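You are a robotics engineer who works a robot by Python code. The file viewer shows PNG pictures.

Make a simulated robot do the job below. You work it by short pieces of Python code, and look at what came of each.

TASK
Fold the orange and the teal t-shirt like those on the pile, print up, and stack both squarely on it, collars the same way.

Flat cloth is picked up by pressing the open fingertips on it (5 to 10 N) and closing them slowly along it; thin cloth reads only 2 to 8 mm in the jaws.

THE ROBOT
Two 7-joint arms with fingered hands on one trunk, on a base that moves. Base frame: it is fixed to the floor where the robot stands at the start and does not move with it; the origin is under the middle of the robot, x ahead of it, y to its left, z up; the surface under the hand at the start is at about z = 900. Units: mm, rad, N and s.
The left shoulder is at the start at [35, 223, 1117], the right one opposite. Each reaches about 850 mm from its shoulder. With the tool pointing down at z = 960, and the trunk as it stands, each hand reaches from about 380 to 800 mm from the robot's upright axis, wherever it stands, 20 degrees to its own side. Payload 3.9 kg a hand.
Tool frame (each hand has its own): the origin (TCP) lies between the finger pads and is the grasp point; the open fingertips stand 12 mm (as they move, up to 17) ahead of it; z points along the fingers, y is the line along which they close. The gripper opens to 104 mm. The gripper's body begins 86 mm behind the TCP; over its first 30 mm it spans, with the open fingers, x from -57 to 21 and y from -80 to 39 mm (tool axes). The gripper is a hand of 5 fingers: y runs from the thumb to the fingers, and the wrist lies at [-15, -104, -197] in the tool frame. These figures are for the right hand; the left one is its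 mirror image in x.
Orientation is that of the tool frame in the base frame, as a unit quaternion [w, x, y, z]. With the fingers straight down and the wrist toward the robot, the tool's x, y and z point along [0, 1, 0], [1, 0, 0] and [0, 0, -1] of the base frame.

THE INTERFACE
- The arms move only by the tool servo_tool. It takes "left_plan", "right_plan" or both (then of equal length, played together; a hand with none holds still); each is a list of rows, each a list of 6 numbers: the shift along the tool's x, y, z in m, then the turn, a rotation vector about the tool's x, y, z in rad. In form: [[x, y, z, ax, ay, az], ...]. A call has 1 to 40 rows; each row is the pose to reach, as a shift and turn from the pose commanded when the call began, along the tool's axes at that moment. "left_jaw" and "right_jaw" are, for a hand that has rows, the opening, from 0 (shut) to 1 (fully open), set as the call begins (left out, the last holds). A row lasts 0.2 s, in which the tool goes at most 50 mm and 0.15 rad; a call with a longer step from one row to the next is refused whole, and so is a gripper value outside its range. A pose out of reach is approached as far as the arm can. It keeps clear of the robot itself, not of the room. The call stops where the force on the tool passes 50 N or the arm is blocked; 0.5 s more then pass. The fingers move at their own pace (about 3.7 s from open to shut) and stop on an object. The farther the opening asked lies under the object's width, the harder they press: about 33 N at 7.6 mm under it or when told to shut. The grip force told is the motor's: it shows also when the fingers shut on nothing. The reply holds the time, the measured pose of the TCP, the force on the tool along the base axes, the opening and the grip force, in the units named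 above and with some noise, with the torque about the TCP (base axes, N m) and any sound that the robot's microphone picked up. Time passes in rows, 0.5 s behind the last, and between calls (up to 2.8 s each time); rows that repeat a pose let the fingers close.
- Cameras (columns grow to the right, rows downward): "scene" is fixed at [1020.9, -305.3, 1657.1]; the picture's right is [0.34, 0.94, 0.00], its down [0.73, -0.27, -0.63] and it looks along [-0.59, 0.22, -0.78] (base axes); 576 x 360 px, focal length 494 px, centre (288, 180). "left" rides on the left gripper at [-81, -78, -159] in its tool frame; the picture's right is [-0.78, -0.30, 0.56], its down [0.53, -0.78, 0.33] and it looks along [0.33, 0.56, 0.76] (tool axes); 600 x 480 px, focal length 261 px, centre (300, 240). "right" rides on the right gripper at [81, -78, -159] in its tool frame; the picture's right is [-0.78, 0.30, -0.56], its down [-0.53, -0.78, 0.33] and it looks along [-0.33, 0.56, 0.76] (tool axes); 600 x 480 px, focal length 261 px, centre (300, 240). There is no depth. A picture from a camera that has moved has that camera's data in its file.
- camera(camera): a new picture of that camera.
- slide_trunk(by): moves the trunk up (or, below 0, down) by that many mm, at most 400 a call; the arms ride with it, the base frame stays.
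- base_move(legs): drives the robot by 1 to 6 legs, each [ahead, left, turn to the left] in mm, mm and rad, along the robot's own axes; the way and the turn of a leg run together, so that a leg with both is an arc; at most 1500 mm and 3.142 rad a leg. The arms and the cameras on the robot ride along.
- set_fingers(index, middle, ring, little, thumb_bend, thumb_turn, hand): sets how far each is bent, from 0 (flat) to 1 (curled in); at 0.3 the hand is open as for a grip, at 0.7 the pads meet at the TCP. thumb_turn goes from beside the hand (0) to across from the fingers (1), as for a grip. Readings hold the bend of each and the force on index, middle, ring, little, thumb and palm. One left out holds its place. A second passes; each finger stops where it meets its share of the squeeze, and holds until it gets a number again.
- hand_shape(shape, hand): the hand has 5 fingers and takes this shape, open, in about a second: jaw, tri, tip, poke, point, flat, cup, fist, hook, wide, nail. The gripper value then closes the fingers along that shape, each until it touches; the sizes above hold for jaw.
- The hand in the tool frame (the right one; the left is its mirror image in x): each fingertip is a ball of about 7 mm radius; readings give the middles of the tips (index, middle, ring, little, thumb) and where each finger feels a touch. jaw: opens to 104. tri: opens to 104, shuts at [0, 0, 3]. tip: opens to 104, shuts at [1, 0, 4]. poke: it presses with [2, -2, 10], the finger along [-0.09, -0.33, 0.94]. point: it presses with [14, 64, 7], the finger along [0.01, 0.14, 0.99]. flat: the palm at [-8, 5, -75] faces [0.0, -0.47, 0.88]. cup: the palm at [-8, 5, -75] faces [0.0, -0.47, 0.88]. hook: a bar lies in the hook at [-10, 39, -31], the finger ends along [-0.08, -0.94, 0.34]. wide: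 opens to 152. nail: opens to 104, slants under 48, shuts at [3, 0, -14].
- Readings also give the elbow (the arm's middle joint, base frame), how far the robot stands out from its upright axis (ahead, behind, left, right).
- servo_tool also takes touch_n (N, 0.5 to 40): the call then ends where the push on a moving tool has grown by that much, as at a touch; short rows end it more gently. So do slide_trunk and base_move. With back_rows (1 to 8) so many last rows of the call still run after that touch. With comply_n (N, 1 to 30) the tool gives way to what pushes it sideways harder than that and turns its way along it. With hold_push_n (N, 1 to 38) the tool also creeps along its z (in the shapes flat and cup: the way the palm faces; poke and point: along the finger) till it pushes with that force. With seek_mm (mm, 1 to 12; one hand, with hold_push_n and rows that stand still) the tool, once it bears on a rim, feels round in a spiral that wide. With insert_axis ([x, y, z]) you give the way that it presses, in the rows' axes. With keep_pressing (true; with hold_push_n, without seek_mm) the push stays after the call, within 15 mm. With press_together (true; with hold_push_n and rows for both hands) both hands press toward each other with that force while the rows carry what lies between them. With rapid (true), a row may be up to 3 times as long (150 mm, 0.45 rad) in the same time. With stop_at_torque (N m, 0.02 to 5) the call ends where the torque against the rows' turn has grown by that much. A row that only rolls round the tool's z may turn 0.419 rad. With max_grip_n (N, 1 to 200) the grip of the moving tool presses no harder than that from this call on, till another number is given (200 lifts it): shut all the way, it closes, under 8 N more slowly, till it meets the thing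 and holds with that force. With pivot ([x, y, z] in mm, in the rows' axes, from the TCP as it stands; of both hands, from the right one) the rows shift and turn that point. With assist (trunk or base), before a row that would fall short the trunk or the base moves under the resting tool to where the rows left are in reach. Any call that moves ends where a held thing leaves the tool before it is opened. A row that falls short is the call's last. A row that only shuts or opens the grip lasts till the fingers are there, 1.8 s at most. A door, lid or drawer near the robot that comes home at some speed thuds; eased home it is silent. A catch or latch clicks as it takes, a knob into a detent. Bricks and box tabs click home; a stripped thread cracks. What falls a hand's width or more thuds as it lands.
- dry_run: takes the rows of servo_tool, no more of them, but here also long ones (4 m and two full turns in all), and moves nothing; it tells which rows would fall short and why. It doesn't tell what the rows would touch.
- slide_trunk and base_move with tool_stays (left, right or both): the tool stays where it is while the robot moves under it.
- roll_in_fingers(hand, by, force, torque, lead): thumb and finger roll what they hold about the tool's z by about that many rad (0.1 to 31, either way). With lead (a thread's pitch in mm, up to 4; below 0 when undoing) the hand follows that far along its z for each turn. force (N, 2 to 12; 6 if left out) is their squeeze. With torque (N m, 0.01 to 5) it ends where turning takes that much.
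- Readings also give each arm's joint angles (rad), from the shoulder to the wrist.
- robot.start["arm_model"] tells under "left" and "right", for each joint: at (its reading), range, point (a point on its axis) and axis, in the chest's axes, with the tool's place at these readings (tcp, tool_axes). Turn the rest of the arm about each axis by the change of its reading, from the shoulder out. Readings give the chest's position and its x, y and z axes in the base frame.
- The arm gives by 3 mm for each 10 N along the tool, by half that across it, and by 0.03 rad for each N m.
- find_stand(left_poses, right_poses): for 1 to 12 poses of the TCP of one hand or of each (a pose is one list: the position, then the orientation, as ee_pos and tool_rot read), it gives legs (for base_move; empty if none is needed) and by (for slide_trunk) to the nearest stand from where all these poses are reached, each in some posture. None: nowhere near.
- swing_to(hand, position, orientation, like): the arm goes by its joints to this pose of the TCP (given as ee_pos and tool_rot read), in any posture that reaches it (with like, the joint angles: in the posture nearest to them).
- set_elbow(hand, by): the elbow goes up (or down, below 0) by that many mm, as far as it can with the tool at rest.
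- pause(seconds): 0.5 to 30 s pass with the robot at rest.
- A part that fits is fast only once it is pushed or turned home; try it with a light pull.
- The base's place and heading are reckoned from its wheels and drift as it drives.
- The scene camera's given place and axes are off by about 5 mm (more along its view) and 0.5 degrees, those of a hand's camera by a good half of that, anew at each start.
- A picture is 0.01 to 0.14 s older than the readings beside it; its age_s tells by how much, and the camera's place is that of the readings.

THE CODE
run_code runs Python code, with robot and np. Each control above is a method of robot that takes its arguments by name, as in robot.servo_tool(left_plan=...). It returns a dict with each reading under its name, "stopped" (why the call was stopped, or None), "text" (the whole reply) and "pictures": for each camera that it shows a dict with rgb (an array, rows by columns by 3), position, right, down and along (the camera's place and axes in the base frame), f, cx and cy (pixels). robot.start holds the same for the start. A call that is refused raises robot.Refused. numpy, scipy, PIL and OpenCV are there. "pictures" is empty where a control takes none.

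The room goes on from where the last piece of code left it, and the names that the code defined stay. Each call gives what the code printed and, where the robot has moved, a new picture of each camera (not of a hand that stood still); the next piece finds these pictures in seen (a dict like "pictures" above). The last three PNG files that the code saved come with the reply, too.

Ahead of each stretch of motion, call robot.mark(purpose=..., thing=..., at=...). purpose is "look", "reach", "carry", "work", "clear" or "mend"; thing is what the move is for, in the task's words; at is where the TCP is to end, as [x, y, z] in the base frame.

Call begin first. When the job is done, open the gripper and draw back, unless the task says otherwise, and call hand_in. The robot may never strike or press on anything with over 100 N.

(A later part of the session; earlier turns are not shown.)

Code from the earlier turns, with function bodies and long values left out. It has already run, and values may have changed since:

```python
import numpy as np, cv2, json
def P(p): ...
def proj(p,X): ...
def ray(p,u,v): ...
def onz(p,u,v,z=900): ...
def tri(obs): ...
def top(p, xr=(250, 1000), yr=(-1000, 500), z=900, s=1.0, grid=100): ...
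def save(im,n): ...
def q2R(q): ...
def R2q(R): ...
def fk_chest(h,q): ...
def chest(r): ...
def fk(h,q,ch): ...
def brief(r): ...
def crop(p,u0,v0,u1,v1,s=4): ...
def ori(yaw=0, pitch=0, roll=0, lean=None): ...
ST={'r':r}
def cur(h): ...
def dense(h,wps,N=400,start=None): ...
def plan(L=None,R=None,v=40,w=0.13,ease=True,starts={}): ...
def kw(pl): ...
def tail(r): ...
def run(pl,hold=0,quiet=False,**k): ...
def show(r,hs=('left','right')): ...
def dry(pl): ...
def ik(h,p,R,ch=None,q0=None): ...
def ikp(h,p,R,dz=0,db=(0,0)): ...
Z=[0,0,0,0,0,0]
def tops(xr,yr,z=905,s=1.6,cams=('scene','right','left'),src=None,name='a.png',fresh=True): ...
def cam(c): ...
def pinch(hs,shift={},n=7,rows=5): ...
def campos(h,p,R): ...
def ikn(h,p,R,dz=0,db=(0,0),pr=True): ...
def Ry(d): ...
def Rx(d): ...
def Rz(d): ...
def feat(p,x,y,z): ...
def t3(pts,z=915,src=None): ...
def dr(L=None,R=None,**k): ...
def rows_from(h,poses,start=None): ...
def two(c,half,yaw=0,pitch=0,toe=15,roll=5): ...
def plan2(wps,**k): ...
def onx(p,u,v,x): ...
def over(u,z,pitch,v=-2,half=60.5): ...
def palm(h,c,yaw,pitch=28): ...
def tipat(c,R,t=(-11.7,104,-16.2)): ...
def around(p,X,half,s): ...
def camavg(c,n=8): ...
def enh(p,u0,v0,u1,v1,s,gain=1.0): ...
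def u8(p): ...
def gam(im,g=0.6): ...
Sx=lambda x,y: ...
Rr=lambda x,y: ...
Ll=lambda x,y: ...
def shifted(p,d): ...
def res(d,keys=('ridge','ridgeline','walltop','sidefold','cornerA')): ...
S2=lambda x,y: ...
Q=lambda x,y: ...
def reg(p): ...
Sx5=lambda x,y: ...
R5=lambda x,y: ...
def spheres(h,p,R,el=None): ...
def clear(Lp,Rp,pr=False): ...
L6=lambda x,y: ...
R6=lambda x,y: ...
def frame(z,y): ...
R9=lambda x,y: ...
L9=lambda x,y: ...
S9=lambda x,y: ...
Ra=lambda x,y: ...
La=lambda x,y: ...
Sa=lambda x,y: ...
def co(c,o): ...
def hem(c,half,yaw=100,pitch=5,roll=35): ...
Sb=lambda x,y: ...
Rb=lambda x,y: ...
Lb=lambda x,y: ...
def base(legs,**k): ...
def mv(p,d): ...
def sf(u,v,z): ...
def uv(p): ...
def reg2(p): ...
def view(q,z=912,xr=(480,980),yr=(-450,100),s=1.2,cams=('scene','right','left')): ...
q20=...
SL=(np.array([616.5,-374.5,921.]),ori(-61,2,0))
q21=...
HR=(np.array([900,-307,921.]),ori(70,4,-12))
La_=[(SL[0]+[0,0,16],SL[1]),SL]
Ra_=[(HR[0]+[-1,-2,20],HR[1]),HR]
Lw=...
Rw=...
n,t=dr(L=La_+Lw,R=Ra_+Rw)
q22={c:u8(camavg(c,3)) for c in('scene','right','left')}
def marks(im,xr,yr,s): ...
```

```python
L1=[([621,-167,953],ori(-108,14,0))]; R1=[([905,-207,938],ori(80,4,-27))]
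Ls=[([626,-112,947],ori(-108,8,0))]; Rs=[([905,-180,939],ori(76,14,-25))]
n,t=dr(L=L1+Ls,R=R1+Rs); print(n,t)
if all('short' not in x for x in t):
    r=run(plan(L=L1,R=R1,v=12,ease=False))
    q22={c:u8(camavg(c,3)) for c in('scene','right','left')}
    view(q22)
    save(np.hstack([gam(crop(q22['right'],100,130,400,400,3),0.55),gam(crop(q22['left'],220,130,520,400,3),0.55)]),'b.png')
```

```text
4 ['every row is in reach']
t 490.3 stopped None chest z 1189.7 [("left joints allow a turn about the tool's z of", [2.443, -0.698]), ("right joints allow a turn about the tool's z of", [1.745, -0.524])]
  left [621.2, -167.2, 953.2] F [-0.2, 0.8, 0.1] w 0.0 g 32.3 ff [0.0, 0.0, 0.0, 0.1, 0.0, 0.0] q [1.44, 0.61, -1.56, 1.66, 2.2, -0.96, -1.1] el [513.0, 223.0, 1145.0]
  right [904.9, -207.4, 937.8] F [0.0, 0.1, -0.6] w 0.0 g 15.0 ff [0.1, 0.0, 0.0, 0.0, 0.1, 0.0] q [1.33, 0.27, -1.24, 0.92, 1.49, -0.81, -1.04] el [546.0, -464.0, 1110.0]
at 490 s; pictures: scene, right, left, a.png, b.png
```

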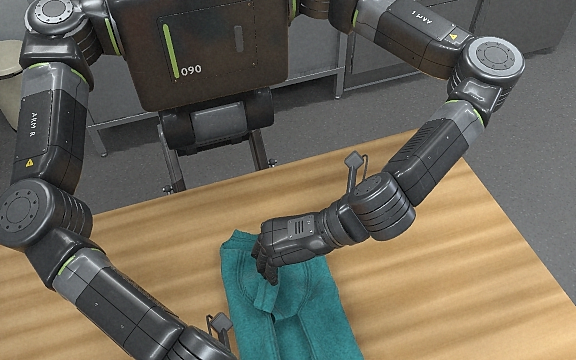

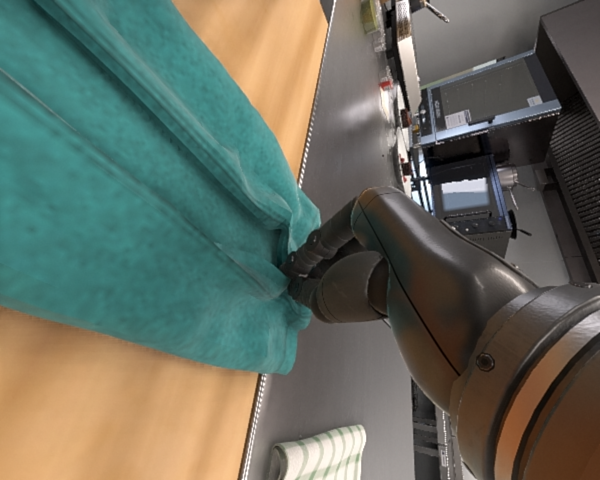

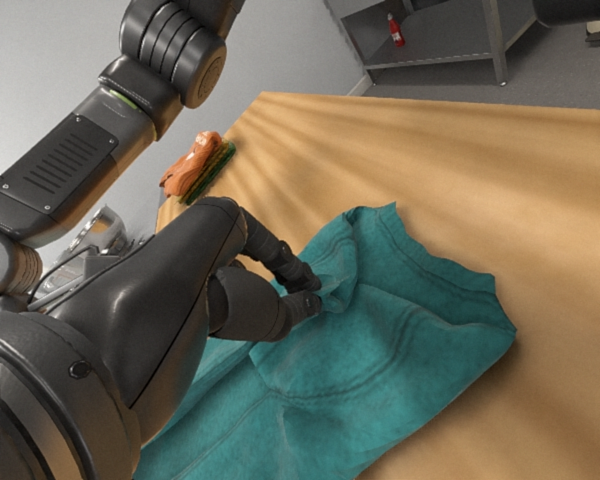

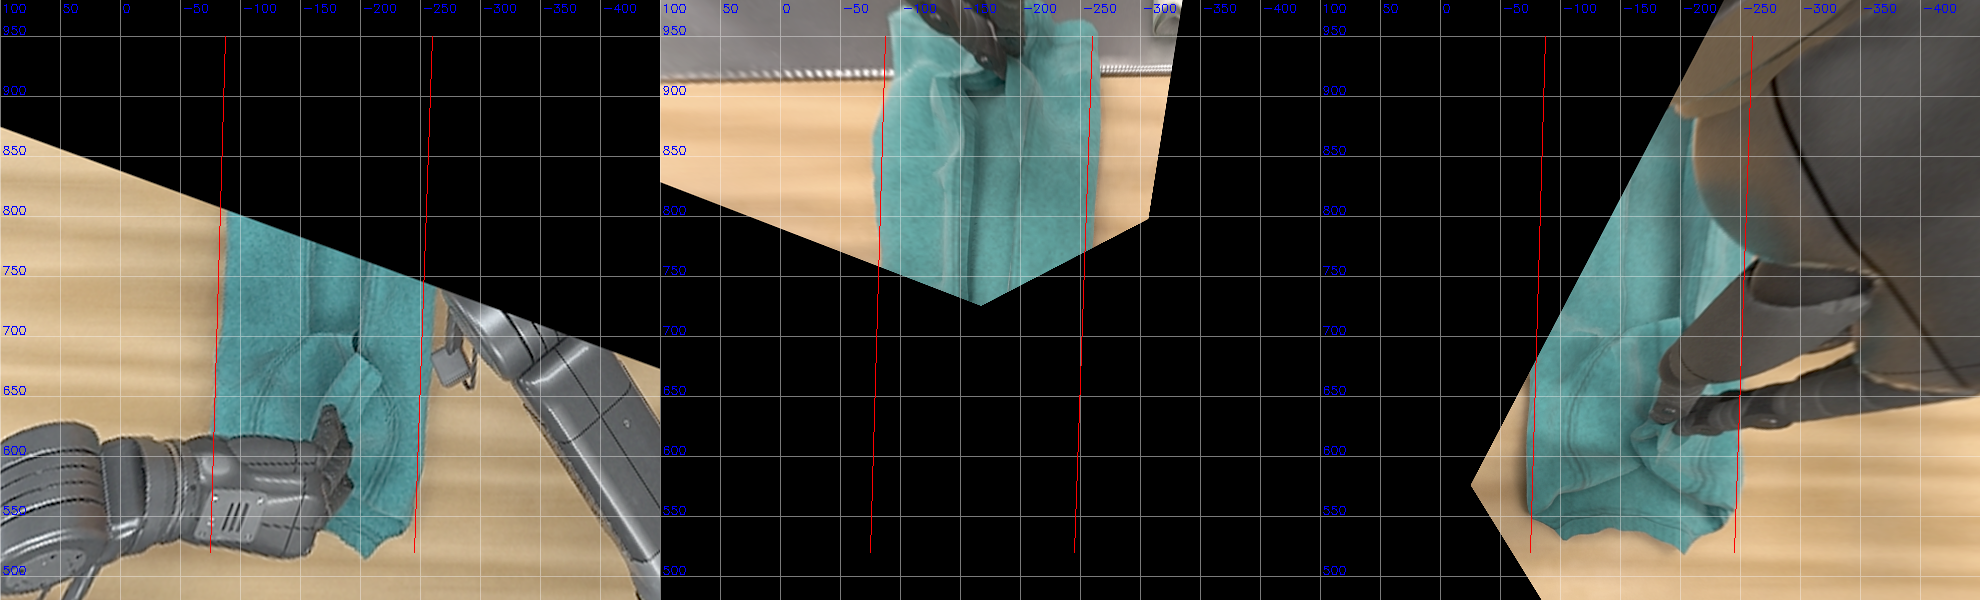

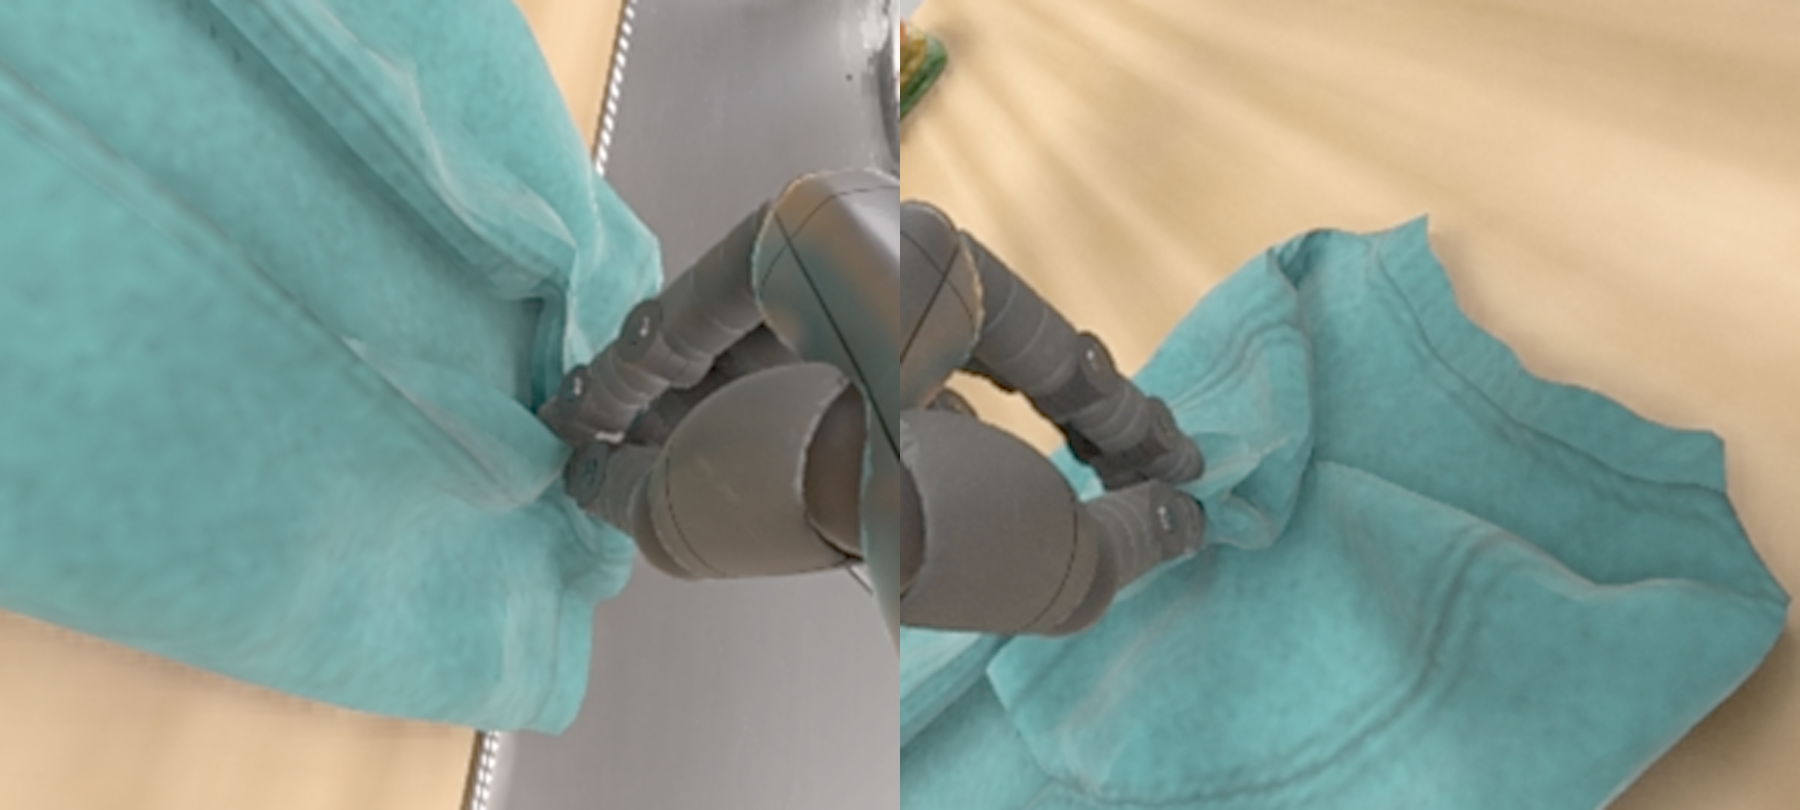

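```python
Lc=[([630,-95,990],ori(-95,5,0)),([660,-40,1050],ori(-40,0,-5))]
Rc_=[([893,-185,985],ori(72,12,-20)),([720,-275,1060],ori(40,0,5))]
n,t=dr(L=Ls+Lc,R=Rs+Rc_); print(n,t,clear(Lc[-1],Rc_[-1]))
if all('short' not in x for x in t):
    robot.mark(purpose='work',thing='teal t-shirt (lay the right flap out flat)',at=Ls[0][0])
    r=robot.servo_tool(left_plan=[Z],right_plan=[Z],left_jaw=0.25,right_jaw=0.2); ST['r']=r
    r=run(plan(L=Ls,R=Rs,v=11,ease=False))
    robot.mark(purpose='clear',thing='teal t-shirt (right flap)',at=Lc[-1][0])
    r=run(plan(L=Lc,R=Rc_,v=38),left_jaw=0.33,right_jaw=0.33)
    q23={c:u8(camavg(c,3)) for c in('scene','right','left')}
    view(q23)
```

```text
11 ['every row is in reach'] ([150.0, 5.0, 5.0], 0, np.float64(0.48), 0, np.float64(0.74))
t 493.2 stopped None chest z 1189.3 [("left joints allow a turn about the tool's z of", [2.269, -0.698]), ("right joints allow a turn about the tool's z of", [0.175, -0.524])]
  left [625.4, -112.0, 946.8] F [-0.2, 0.7, -0.1] w 27.6 g 0.1 ff [0.1, 0.1, 0.0, 0.0, 0.0, 0.0] q [1.48, 0.7, -1.6, 1.69, 2.16, -1.04, -1.11] el [497.0, 249.0, 1158.0]
  right [905.0, -180.2, 939.4] F [0.3, -0.1, -0.4] w 21.3 g 0.2 ff [0.1, 0.0, 0.1, 0.1, 0.0, 0.1] q [1.27, 0.27, -1.2, 0.96, 1.55, -0.68, -1.0] el [541.0, -465.0, 1093.0]
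t 496.8 stopped None chest z 1190.2 [("left joints allow a turn about the tool's z of", [3.142, -2.967]), ("right joints allow a turn about the tool's z of", [3.142, -2.094])]
  left [659.4, -40.5, 1050.5] F [-0.2, 0.9, -0.2] w 34.4 g 0.0 ff [0.0, 0.0, 0.0, 0.0, 0.1, 0.0] q [1.95, 0.94, -1.81, 2.04, 1.58, -0.9, 0.47] el [434.0, 306.0, 1256.0]
  right [720.6, -275.2, 1060.5] F [0.2, 0.0, -0.7] w 34.0 g 0.1 ff [0.0, 0.0, 0.0, 0.1, 0.0, 0.0] q [1.52, 0.75, -1.25, 1.77, 1.44, -1.21, 0.35] el [488.0, -603.0, 1176.0]
at 497 s; pictures: scene, right, left, a.png
```

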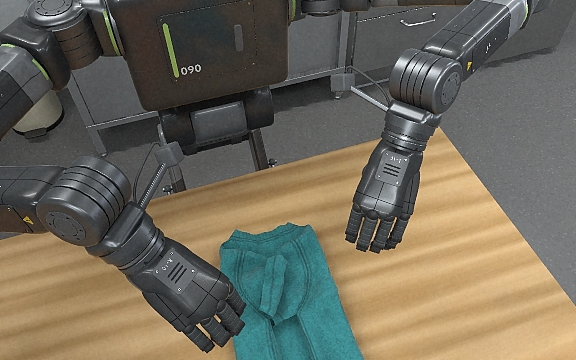

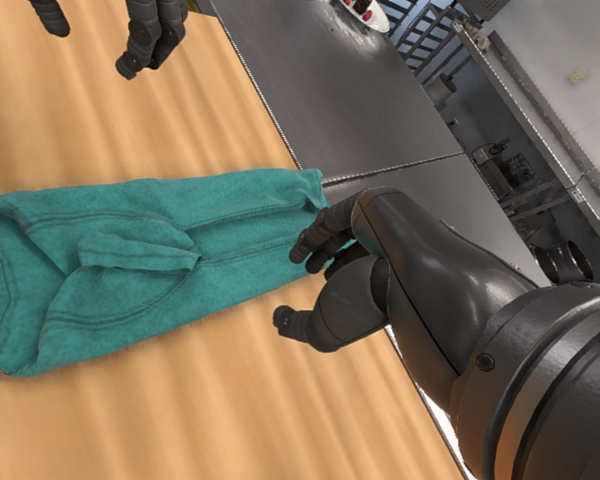

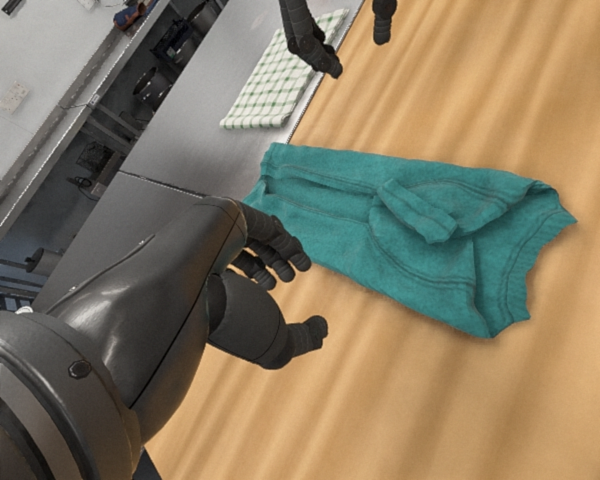

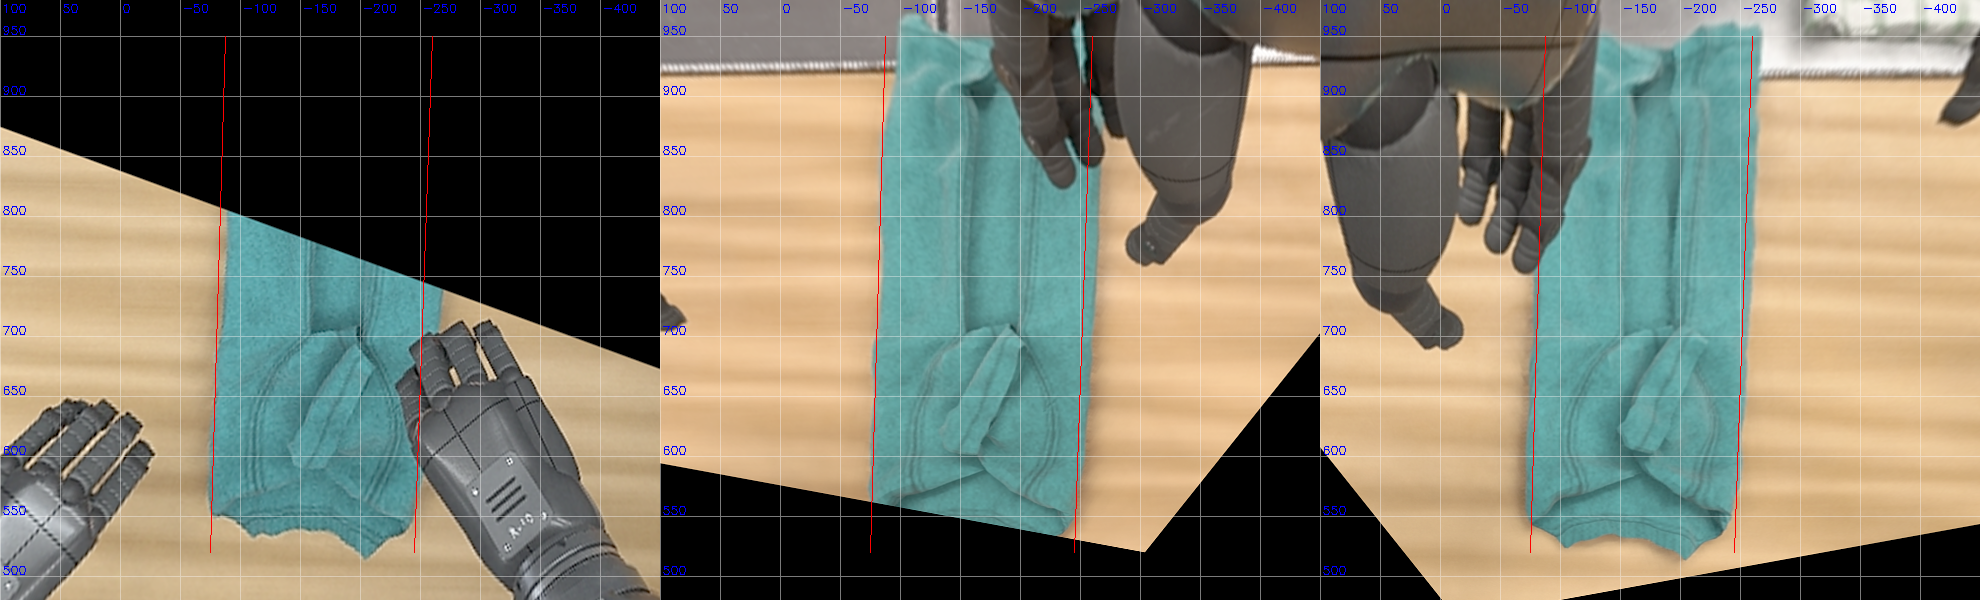

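```python
q23={c:u8(camavg(c,10)) for c in('scene','right','left')}
save(gam(crop(q23['right'],0,180,230,390,5),0.55),'a.png')
save(gam(crop(q23['left'],360,150,590,350,5),0.55),'b.png')
save(gam(crop(q23['scene'],210,215,350,340,8),0.55),'c.png')
```

```text
at 497 s; pictures: a.png, b.png, c.png
```

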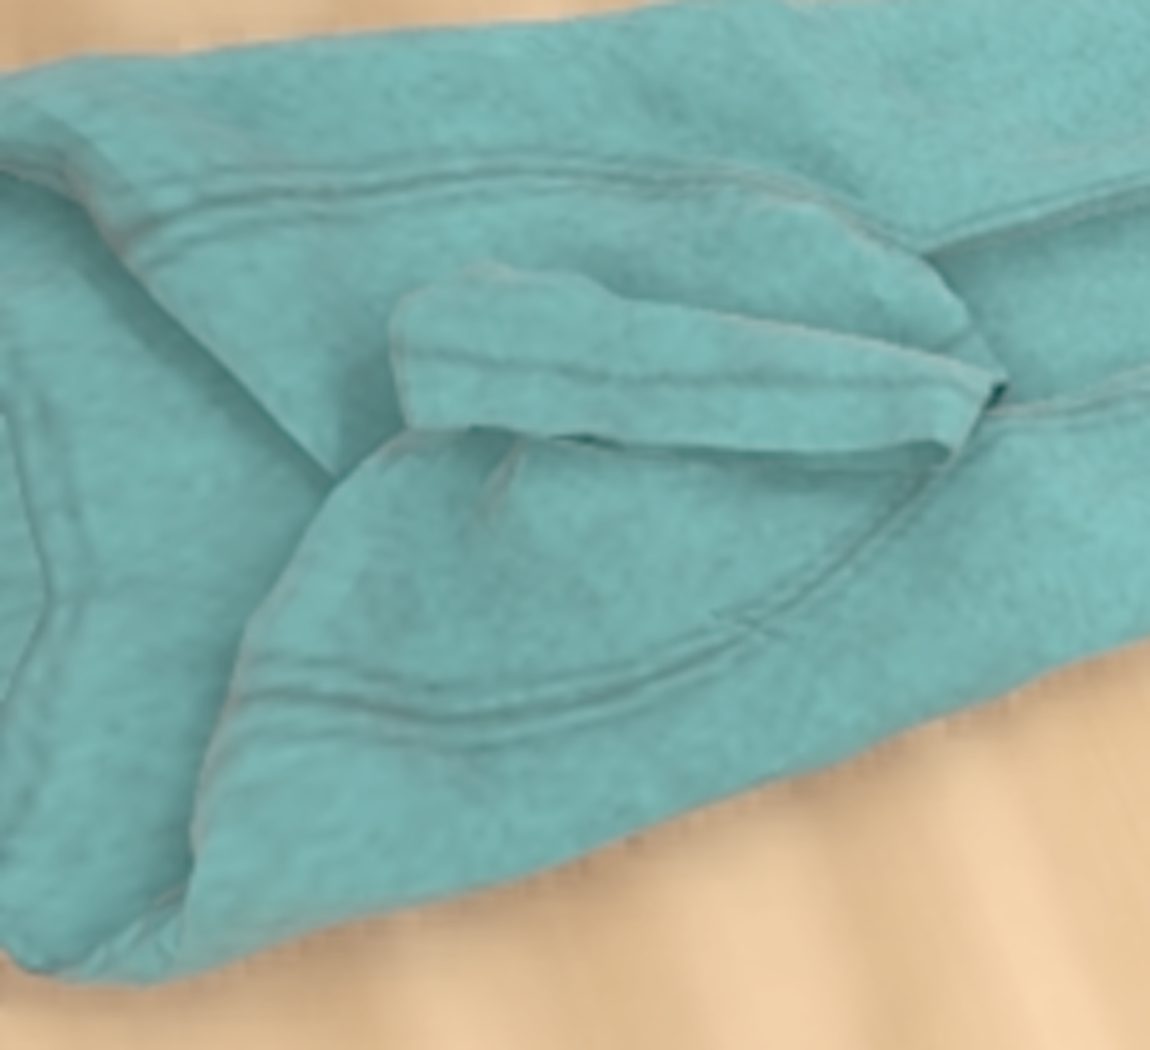

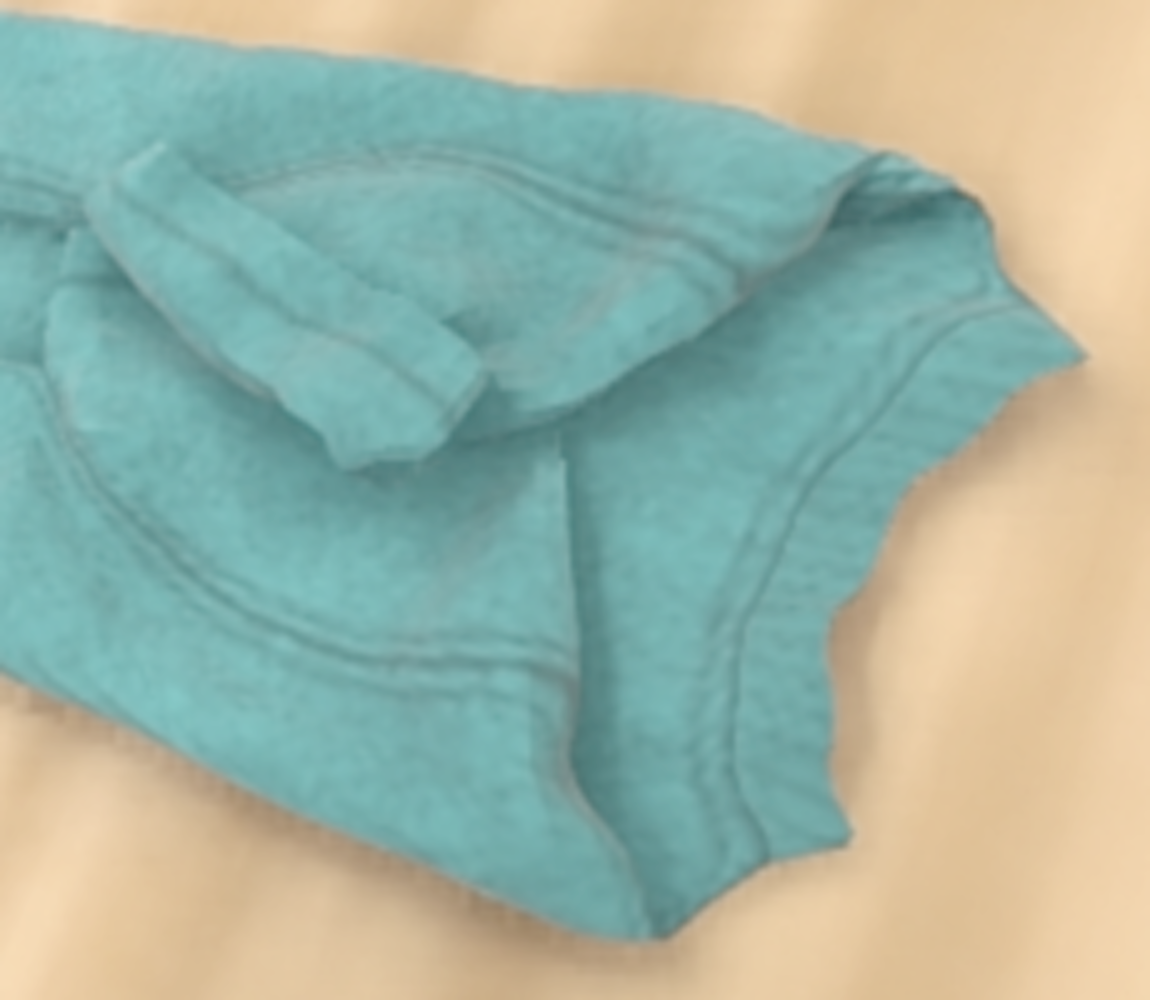

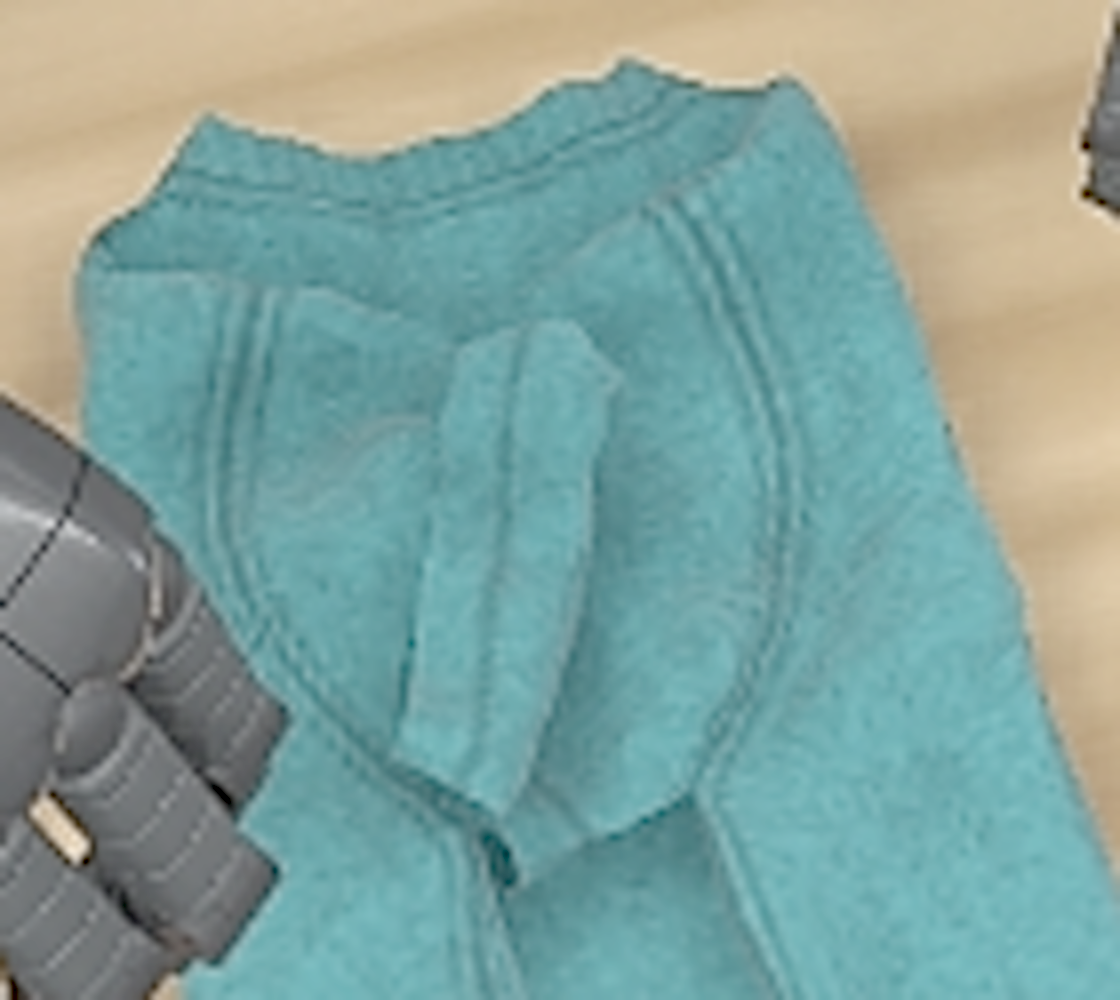

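```python
Rr=lambda x,y:(q23['right'],x/5,180+y/5); Ll=lambda x,y:(q23['left'],360+x/5,150+y/5); Ss=lambda x,y:(reg2(q23['scene']),210+x/8,215+y/8)
for n,o in dict(cuff_top=[Rr(412,428),Ll(487,375)],cuff_low=[Rr(945,450),Ll(162,143)],fold_top=[Rr(480,262),Ll(345,470)],
  armholeL=[Rr(128,250),Ll(575,675)],armholeR=[Rr(235,700),Ll(740,285)],armpitL=[Rr(925,255),Ll(40,365)],cross=[Rr(335,483),Ll(562,432)],
  shR=[Rr(35,968),Ll(965,195)],shR_S=[Ss(90,245),Ll(965,195)],shL_S=[Ss(790,78),Ll(660,935)],colL=[Ss(628,60),Ll(850,838)],colR=[Ss(210,115),Ll(1085,355)]).items():
    X,e=tri(o); print(n,X.round(),e)
print('hem',tri([(q23['right'],322,172),(q22['right'],322,215)]), onz(q23['left'],272,143,920).round(), onz(q23['left'],262,178,920).round(),onz(q21['right'],285,200,915).round())
```

```text
cuff_top [ 602. -170.  927.] [[-1.3, 0.6], [-1.2, -0.0]]
cuff_low [ 685. -208.  936.] [[-0.5, 0.3], [-0.5, -0.0]]
fold_top [ 620. -141.  929.] [[-1.2, 0.6], [-1.2, -0.1]]
armholeL [ 570. -117.  914.] [[-1.8, 0.7], [-1.6, -0.2]]
armholeR [ 567. -205.  916.] [[-1.5, 0.8], [-1.3, 0.1]]
armpitL [ 704. -154.  909.] [[-0.9, 0.6], [-1.0, -0.1]]
cross [ 587. -169.  907.] [[-1.1, 0.5], [-1.0, -0.0]]
shR [ 537. -235.  912.] [[0.2, -0.1], [0.2, -0.0]]
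shR_S [ 536. -237.  908.] [[0.2, 0.1], [0.4, -0.2]]
shL_S [544. -76. 904.] [[-0.8, -0.2], [-1.5, 0.8]]
colL [ 523. -107.  897.] [[-0.5, -0.2], [-1.2, 0.5]]
colR [ 514. -204.  913.] [[-0.3, -0.2], [-0.9, 0.4]]
hem (array([ 947.0988607 , -116.07904817,  929.67739353]), [[-1.6, -0.2], [1.7, 2.1]]) [ 947. -260.  920.] [ 924. -184.  920.] [ 946. -208.  915.]
at 497 s; pictures: none, as the robot has not moved
```

```python
RB=ori(60,22,0); d=np.array([np.cos(np.radians(63)),np.sin(np.radians(63)),0])
th=RB@np.array([0,-24,3.]); T0=np.array([631,-209,927.])-th; print(T0.round(),th.round())
Lq=([655,-10,1040],ori(-28,0,-7))
Rw1=[(T0+[5,-10,45],RB),(T0,RB)]; Rw2=[(T0+30*d+[0,0,1],RB),(T0+68*d+[0,0,5],RB)]
Rw3=[(T0+72*d+[0,0,35],RB),([650,-225,1020],ori(28,0,8))]; Lw3=[([655,-40,1035],Lq[1]),([650,-90,1020],ori(-24,0,-8))]
print([clear(Lq,x) for x in Rw1+Rw2+Rw3[:1]],clear(Lw3[0],Rw3[0]),clear(Lw3[1],Rw3[1]))
n,t=dr(R=Rw1+Rw2+Rw3); print(n,t)
if all('short' not in x for x in t):
    robot.mark(purpose='mend',thing='teal t-shirt (brush the curled cuff flat)',at=Rw2[-1][0].round().tolist())
    r=run(plan(L=[Lq],R=Rw1,v=35),quiet=True)
    r=run(plan(R=Rw2,v=14,ease=False))
    q24={c:u8(camavg(c,2)) for c in('scene','right','left')}
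    save(np.hstack([gam(crop(q24['right'],150,150,400,400,3),0.55),gam(crop(q24['left'],340,130,590,380,3),0.55)]),'b.png')
```

```text
[ 642. -191.  939.] [-11. -18. -12.]
[([120.0, 5.0, 5.0], 0, np.float64(0.41), 0, np.float64(0.4)), ([118.0, 3.0, 5.0], 0, np.float64(0.41), 0, np.float64(0.43)), ([90.0, 3.0, 5.0], 0, np.float64(0.41), 0, np.float64(0.49)), ([57.0, 3.0, 5.0], 0, np.float64(0.41), 0, np.float64(0.59)), ([47.0, 3.0, 5.0], 0, np.float64(0.41), 0, np.float64(0.57))] ([17.0, 3.0, 5.0], 0, np.float64(0.4), 0, np.float64(0.57)) ([31.0, 10.0, 10.0], 0, np.float64(0.39), 0, np.float64(0.42))
13 ['every row is in reach']
t 500.5 stopped None chest z 1189.3 [("right joints allow a turn about the tool's z of", [1.745, -3.316])]
  right [673.3, -129.5, 943.8] F [0.2, -0.4, -0.3] w 34.2 g 0.1 ff [0.0, 0.1, 0.0, 0.0, 0.1, 0.1] q [1.13, 0.61, -1.32, 1.93, 0.92, -0.68, 0.33] el [488.0, -566.0, 1067.0]
at 501 s; pictures: scene, right, left, b.png
```

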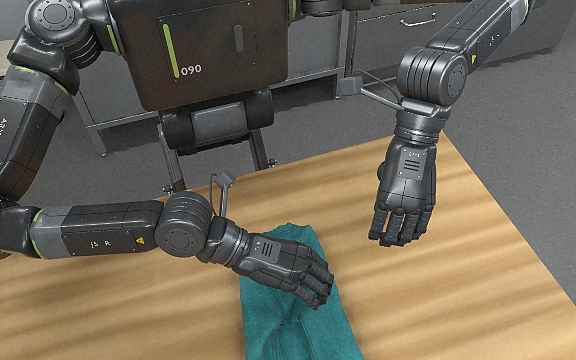

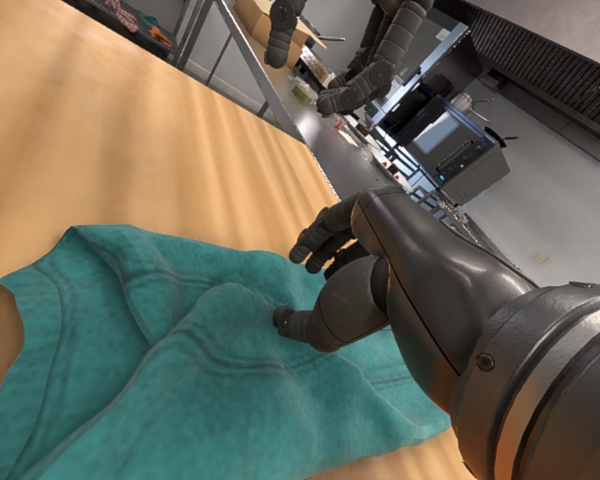

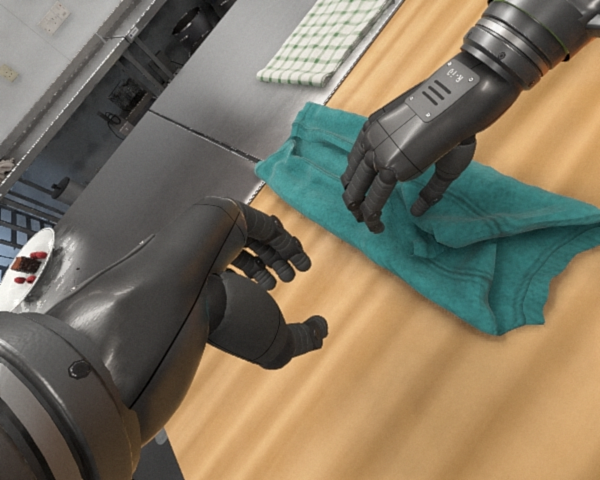

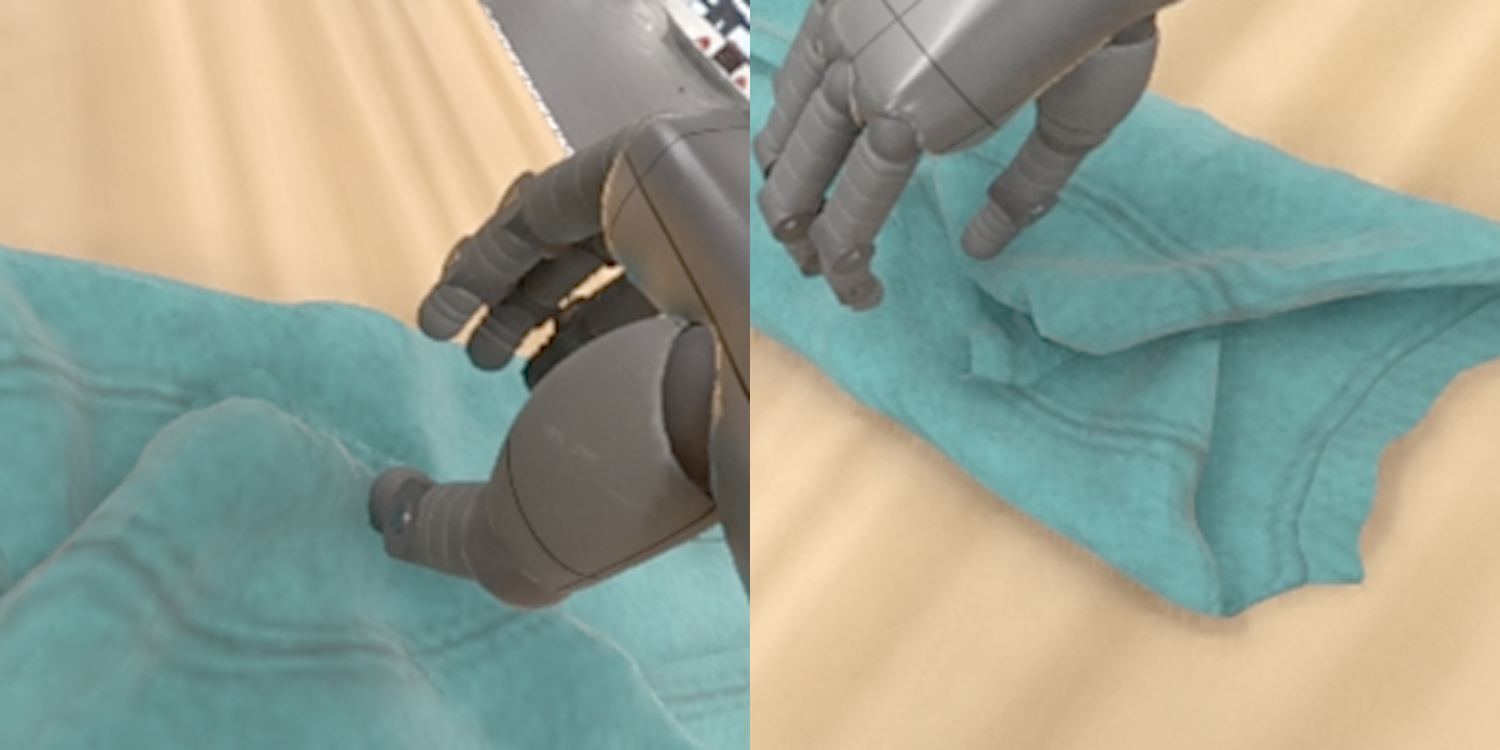

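```python
Rw3=[(T0+70*d+[0,0,38],RB),([660,-265,1040],ori(32,0,8))]; Lw3=[([655,-20,1040],Lq[1]),([655,-55,1040],ori(-28,0,-8))]
robot.mark(purpose='reach',thing='teal t-shirt (shoulders)',at=[560,-228,920])
r=run(plan(L=Lw3,R=Rw3,v=35))
q24={c:u8(camavg(c,5)) for c in('scene','right','left')}
view(q24,z=910)
save(np.hstack([gam(crop(q24['right'],20,130,320,400,3),0.55),gam(crop(q24['left'],290,110,590,380,3),0.55)]),'b.png')
```

```text
t 503.6 stopped None chest z 1188.7 [("left joints allow a turn about the tool's z of", [3.491, -2.793]), ("right joints allow a turn about the tool's z of", [2.967, -3.316])]
  left [655.7, -55.5, 1041.1] F [-0.3, 1.1, 0.1] w 34.4 g 0.1 ff [0.1, 0.1, 0.1, 0.1, 0.0, 0.0] q [1.95, 0.91, -1.83, 2.1, 1.4, -0.92, 0.85] el [442.0, 299.0, 1258.0]
  right [659.2, -266.2, 1039.9] F [0.4, -0.2, -0.8] w 34.2 g 0.1 ff [0.0, 0.1, 0.1, 0.0, 0.0, 0.0] q [1.41, 0.83, -1.18, 2.06, 1.27, -1.25, 0.7] el [468.0, -623.0, 1150.0]
at 504 s; pictures: scene, right, left, a.png, b.png
```

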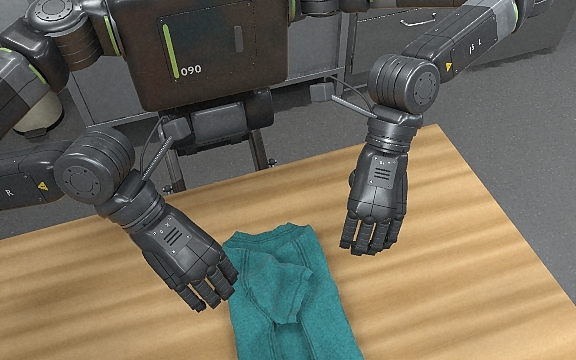

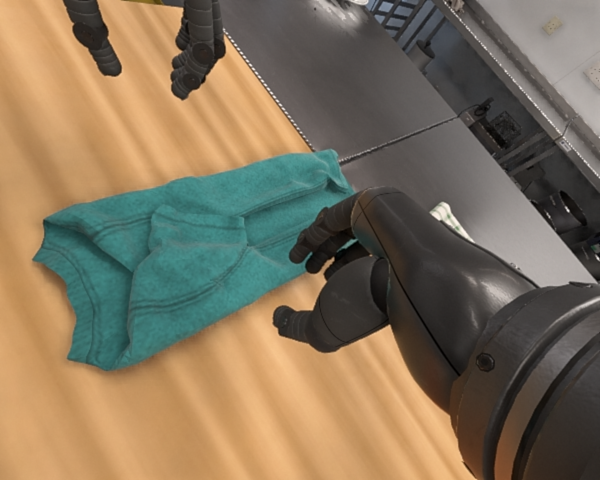

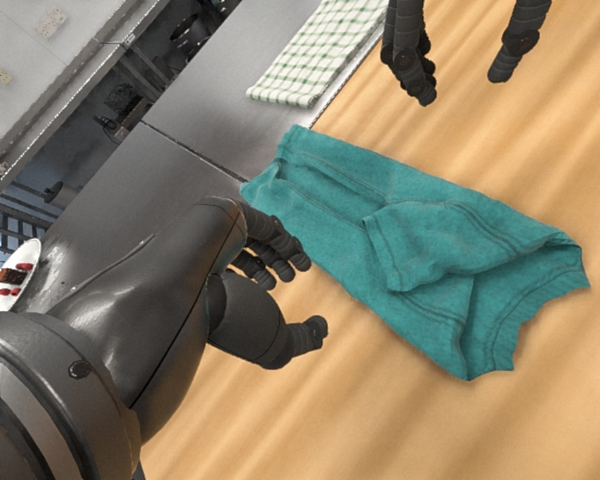

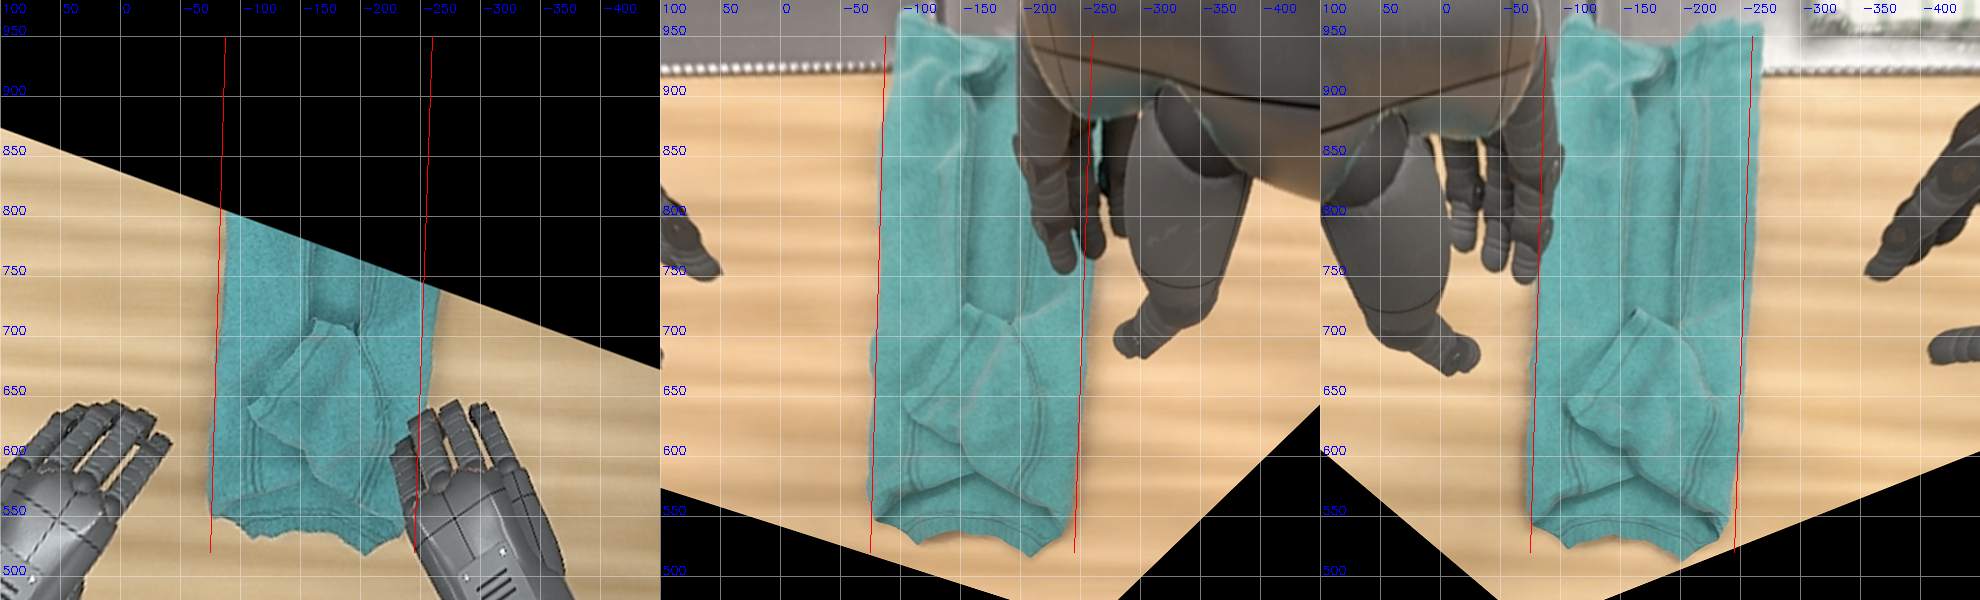

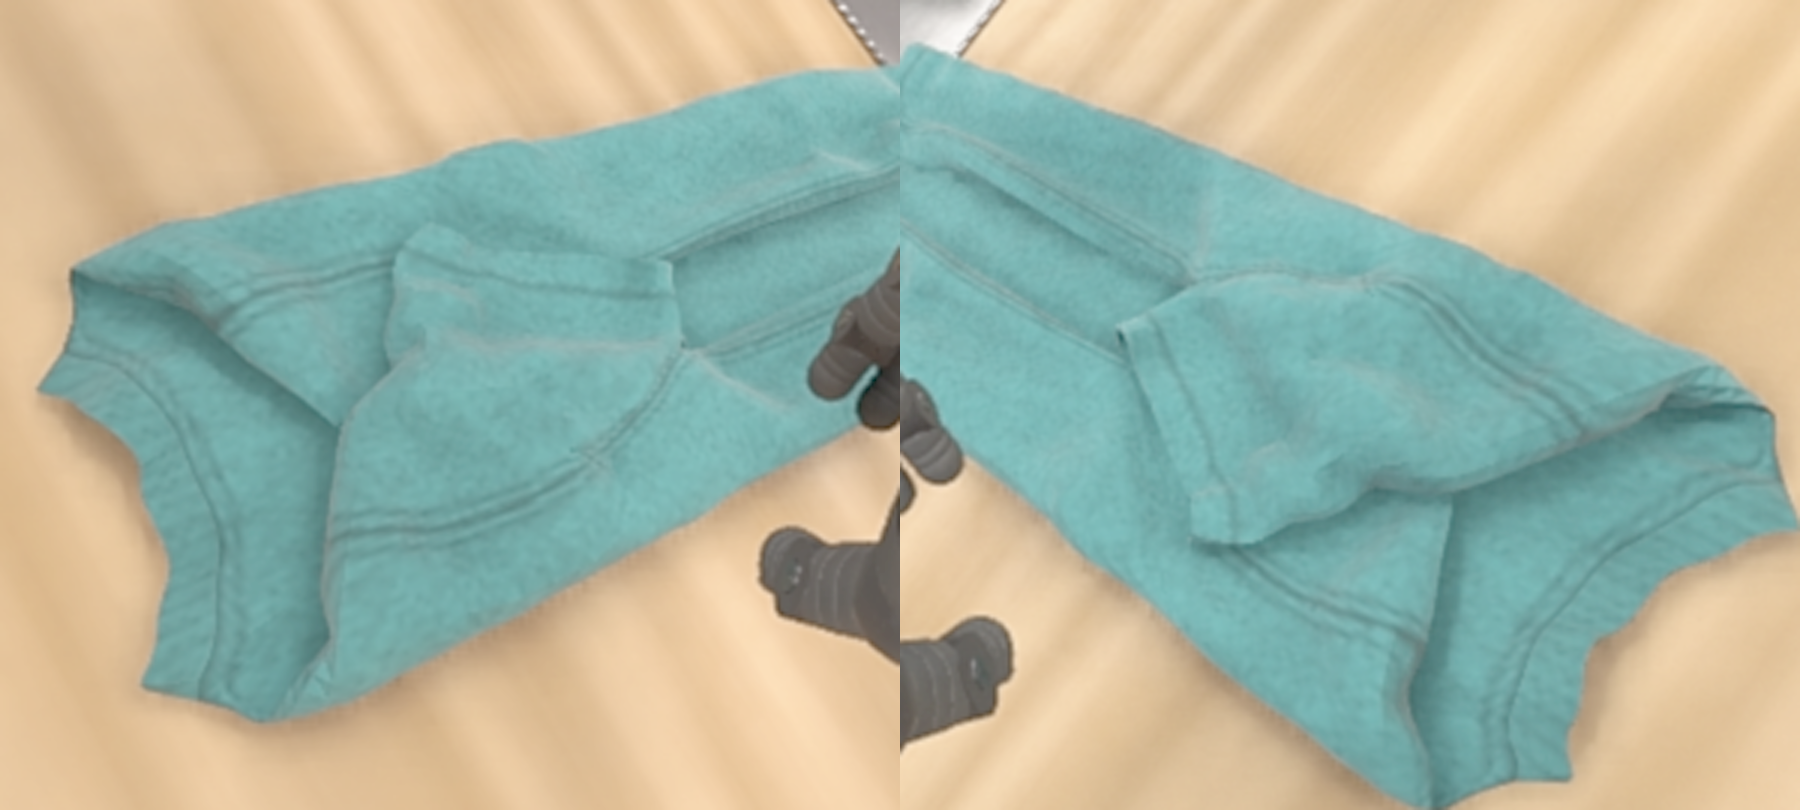

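```python
OL,OR=ori(-22,0,-6),ori(24,0,6)
PL=np.array([556,-95,922.]); PR=np.array([552,-221,922.])
for db in (0,-35,-65):
    print(db); 
    for h,p,R_ in [('left',PL,OL),('right',PR,OR),('left',[885,-108,945],ori(-22,-8,-6)),('right',[881,-234,945],ori(24,-8,6)),('left',[950,-110,942],ori(-22,5,-6)),('right',[946,-236,942],ori(24,5,6))]:
        ikn(h,p,R_,db=(db,0))
print(clear((PL,OL),(PR,OR)))
print(dr(L=[(PL+[10,0,50],OL),(PL,OL)],R=[(PR+[10,0,50],OR),(PR,OR)]))
```

```text
0
left [556.0, -95.0, 922.0] err 0.0 margin 0.08 [ 1.24  0.82 -1.5   2.43  0.68 -1.33  1.3 ] el [ 461.  280. 1105.] wr [ 472.  -23. 1117.]
right [552.0, -221.0, 922.0] err 0.0 margin 0.10 [ 1.26  0.74 -1.53  2.41  0.68 -1.34  1.32] el [ 477. -599. 1104.] wr [ 471. -296. 1117.]
left [885, -108, 945] err 0.0 margin 0.59 [ 1.46  0.19 -1.33  0.76  1.32 -1.1   0.21] el [ 560.   95. 1145.] wr [ 828.  -47. 1152.]
right [881, -234, 945] err 0.0 margin 0.60 [ 1.45  0.2  -1.33  0.78  1.34 -1.1   0.17] el [ 558. -439. 1144.] wr [ 826. -298. 1152.]
left [950, -110, 942] err 0.0 margin 0.41 [ 1.43  0.07 -1.23  0.45  1.34 -0.83 -0.05] el [ 561.   56. 1138.] wr [ 851.  -32. 1127.]
right [946, -236, 942] err 0.0 margin 0.45 [ 1.42  0.1  -1.21  0.48  1.36 -0.84 -0.1 ] el [ 560. -405. 1136.] wr [ 850. -318. 1127.]
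-35
left [556.0, -95.0, 922.0] err 0.0 margin 0.20 [ 1.25  0.81 -1.47  2.32  0.74 -1.26  1.22] el [ 429.  277. 1107.] wr [ 472.  -23. 1117.]
right [552.0, -221.0, 922.0] err 0.0 margin 0.22 [ 1.27  0.74 -1.49  2.3   0.73 -1.27  1.23] el [ 443. -598. 1106.] wr [ 471. -296. 1117.]
left [885, -108, 945] err 2.8 margin 0.10 [ 1.52 -0.1  -1.17  0.13  1.34 -1.05 -0.17] el [ 526.    3. 1169.] wr [ 824.  -46. 1152.]
right [881, -234, 945] err 1.1 margin 0.11 [ 1.52 -0.09 -1.18  0.14  1.38 -1.06 -0.22] el [ 525. -345. 1169.] wr [ 824. -298. 1152.]
left [950, -110, 942] err 22.6 margin 0.09 [ 1.47 -0.08 -1.12  0.13  1.39 -0.77 -0.28] el [ 526.   11. 1155.] wr [ 824.  -30. 1125.]
right [946, -236, 942] err 20.9 margin 0.09 [ 1.49 -0.06 -1.35  0.13  1.66 -0.77 -0.35] el [ 525. -354. 1155.] wr [ 825. -319. 1125.]
-65
left [556.0, -95.0, 922.0] err 0.0 margin 0.30 [ 1.26  0.79 -1.45  2.21  0.78 -1.22  1.14] el [ 404.  272. 1108.] wr [ 472.  -23. 1117.]
right [552.0, -221.0, 922.0] err 0.0 margin 0.32 [ 1.27  0.72 -1.47  2.2   0.78 -1.22  1.15] el [ 417. -594. 1107.] wr [ 471. -296. 1117.]
left [885, -108, 945] err 27.2 margin 0.09 [ 1.52 -0.09 -1.18  0.13  1.35 -1.   -0.18] el [ 496.    4. 1168.] wr [ 795.  -42. 1150.]
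right [881, -234, 945] err 25.4 margin 0.09 [ 1.53 -0.09 -1.43  0.13  1.63 -1.   -0.23] el [ 495. -345. 1169.] wr [ 795. -301. 1150.]
left [950, -110, 942] err 48.1 margin 0.09 [ 1.47 -0.07 -1.19  0.13  1.46 -0.72 -0.28] el [ 496.   11. 1154.] wr [ 794.  -28. 1123.]
right [946, -236, 942] err 46.4 margin 0.09 [ 1.48 -0.06 -1.37  0.13  1.68 -0.73 -0.35] el [ 495. -355. 1154.] wr [ 795. -320. 1123.]
([1.0, 10.0, 10.0], 0, np.float64(0.08), 0, np.float64(0.1))
(6, ['every row is in reach'])
at 504 s; pictures: scene
```

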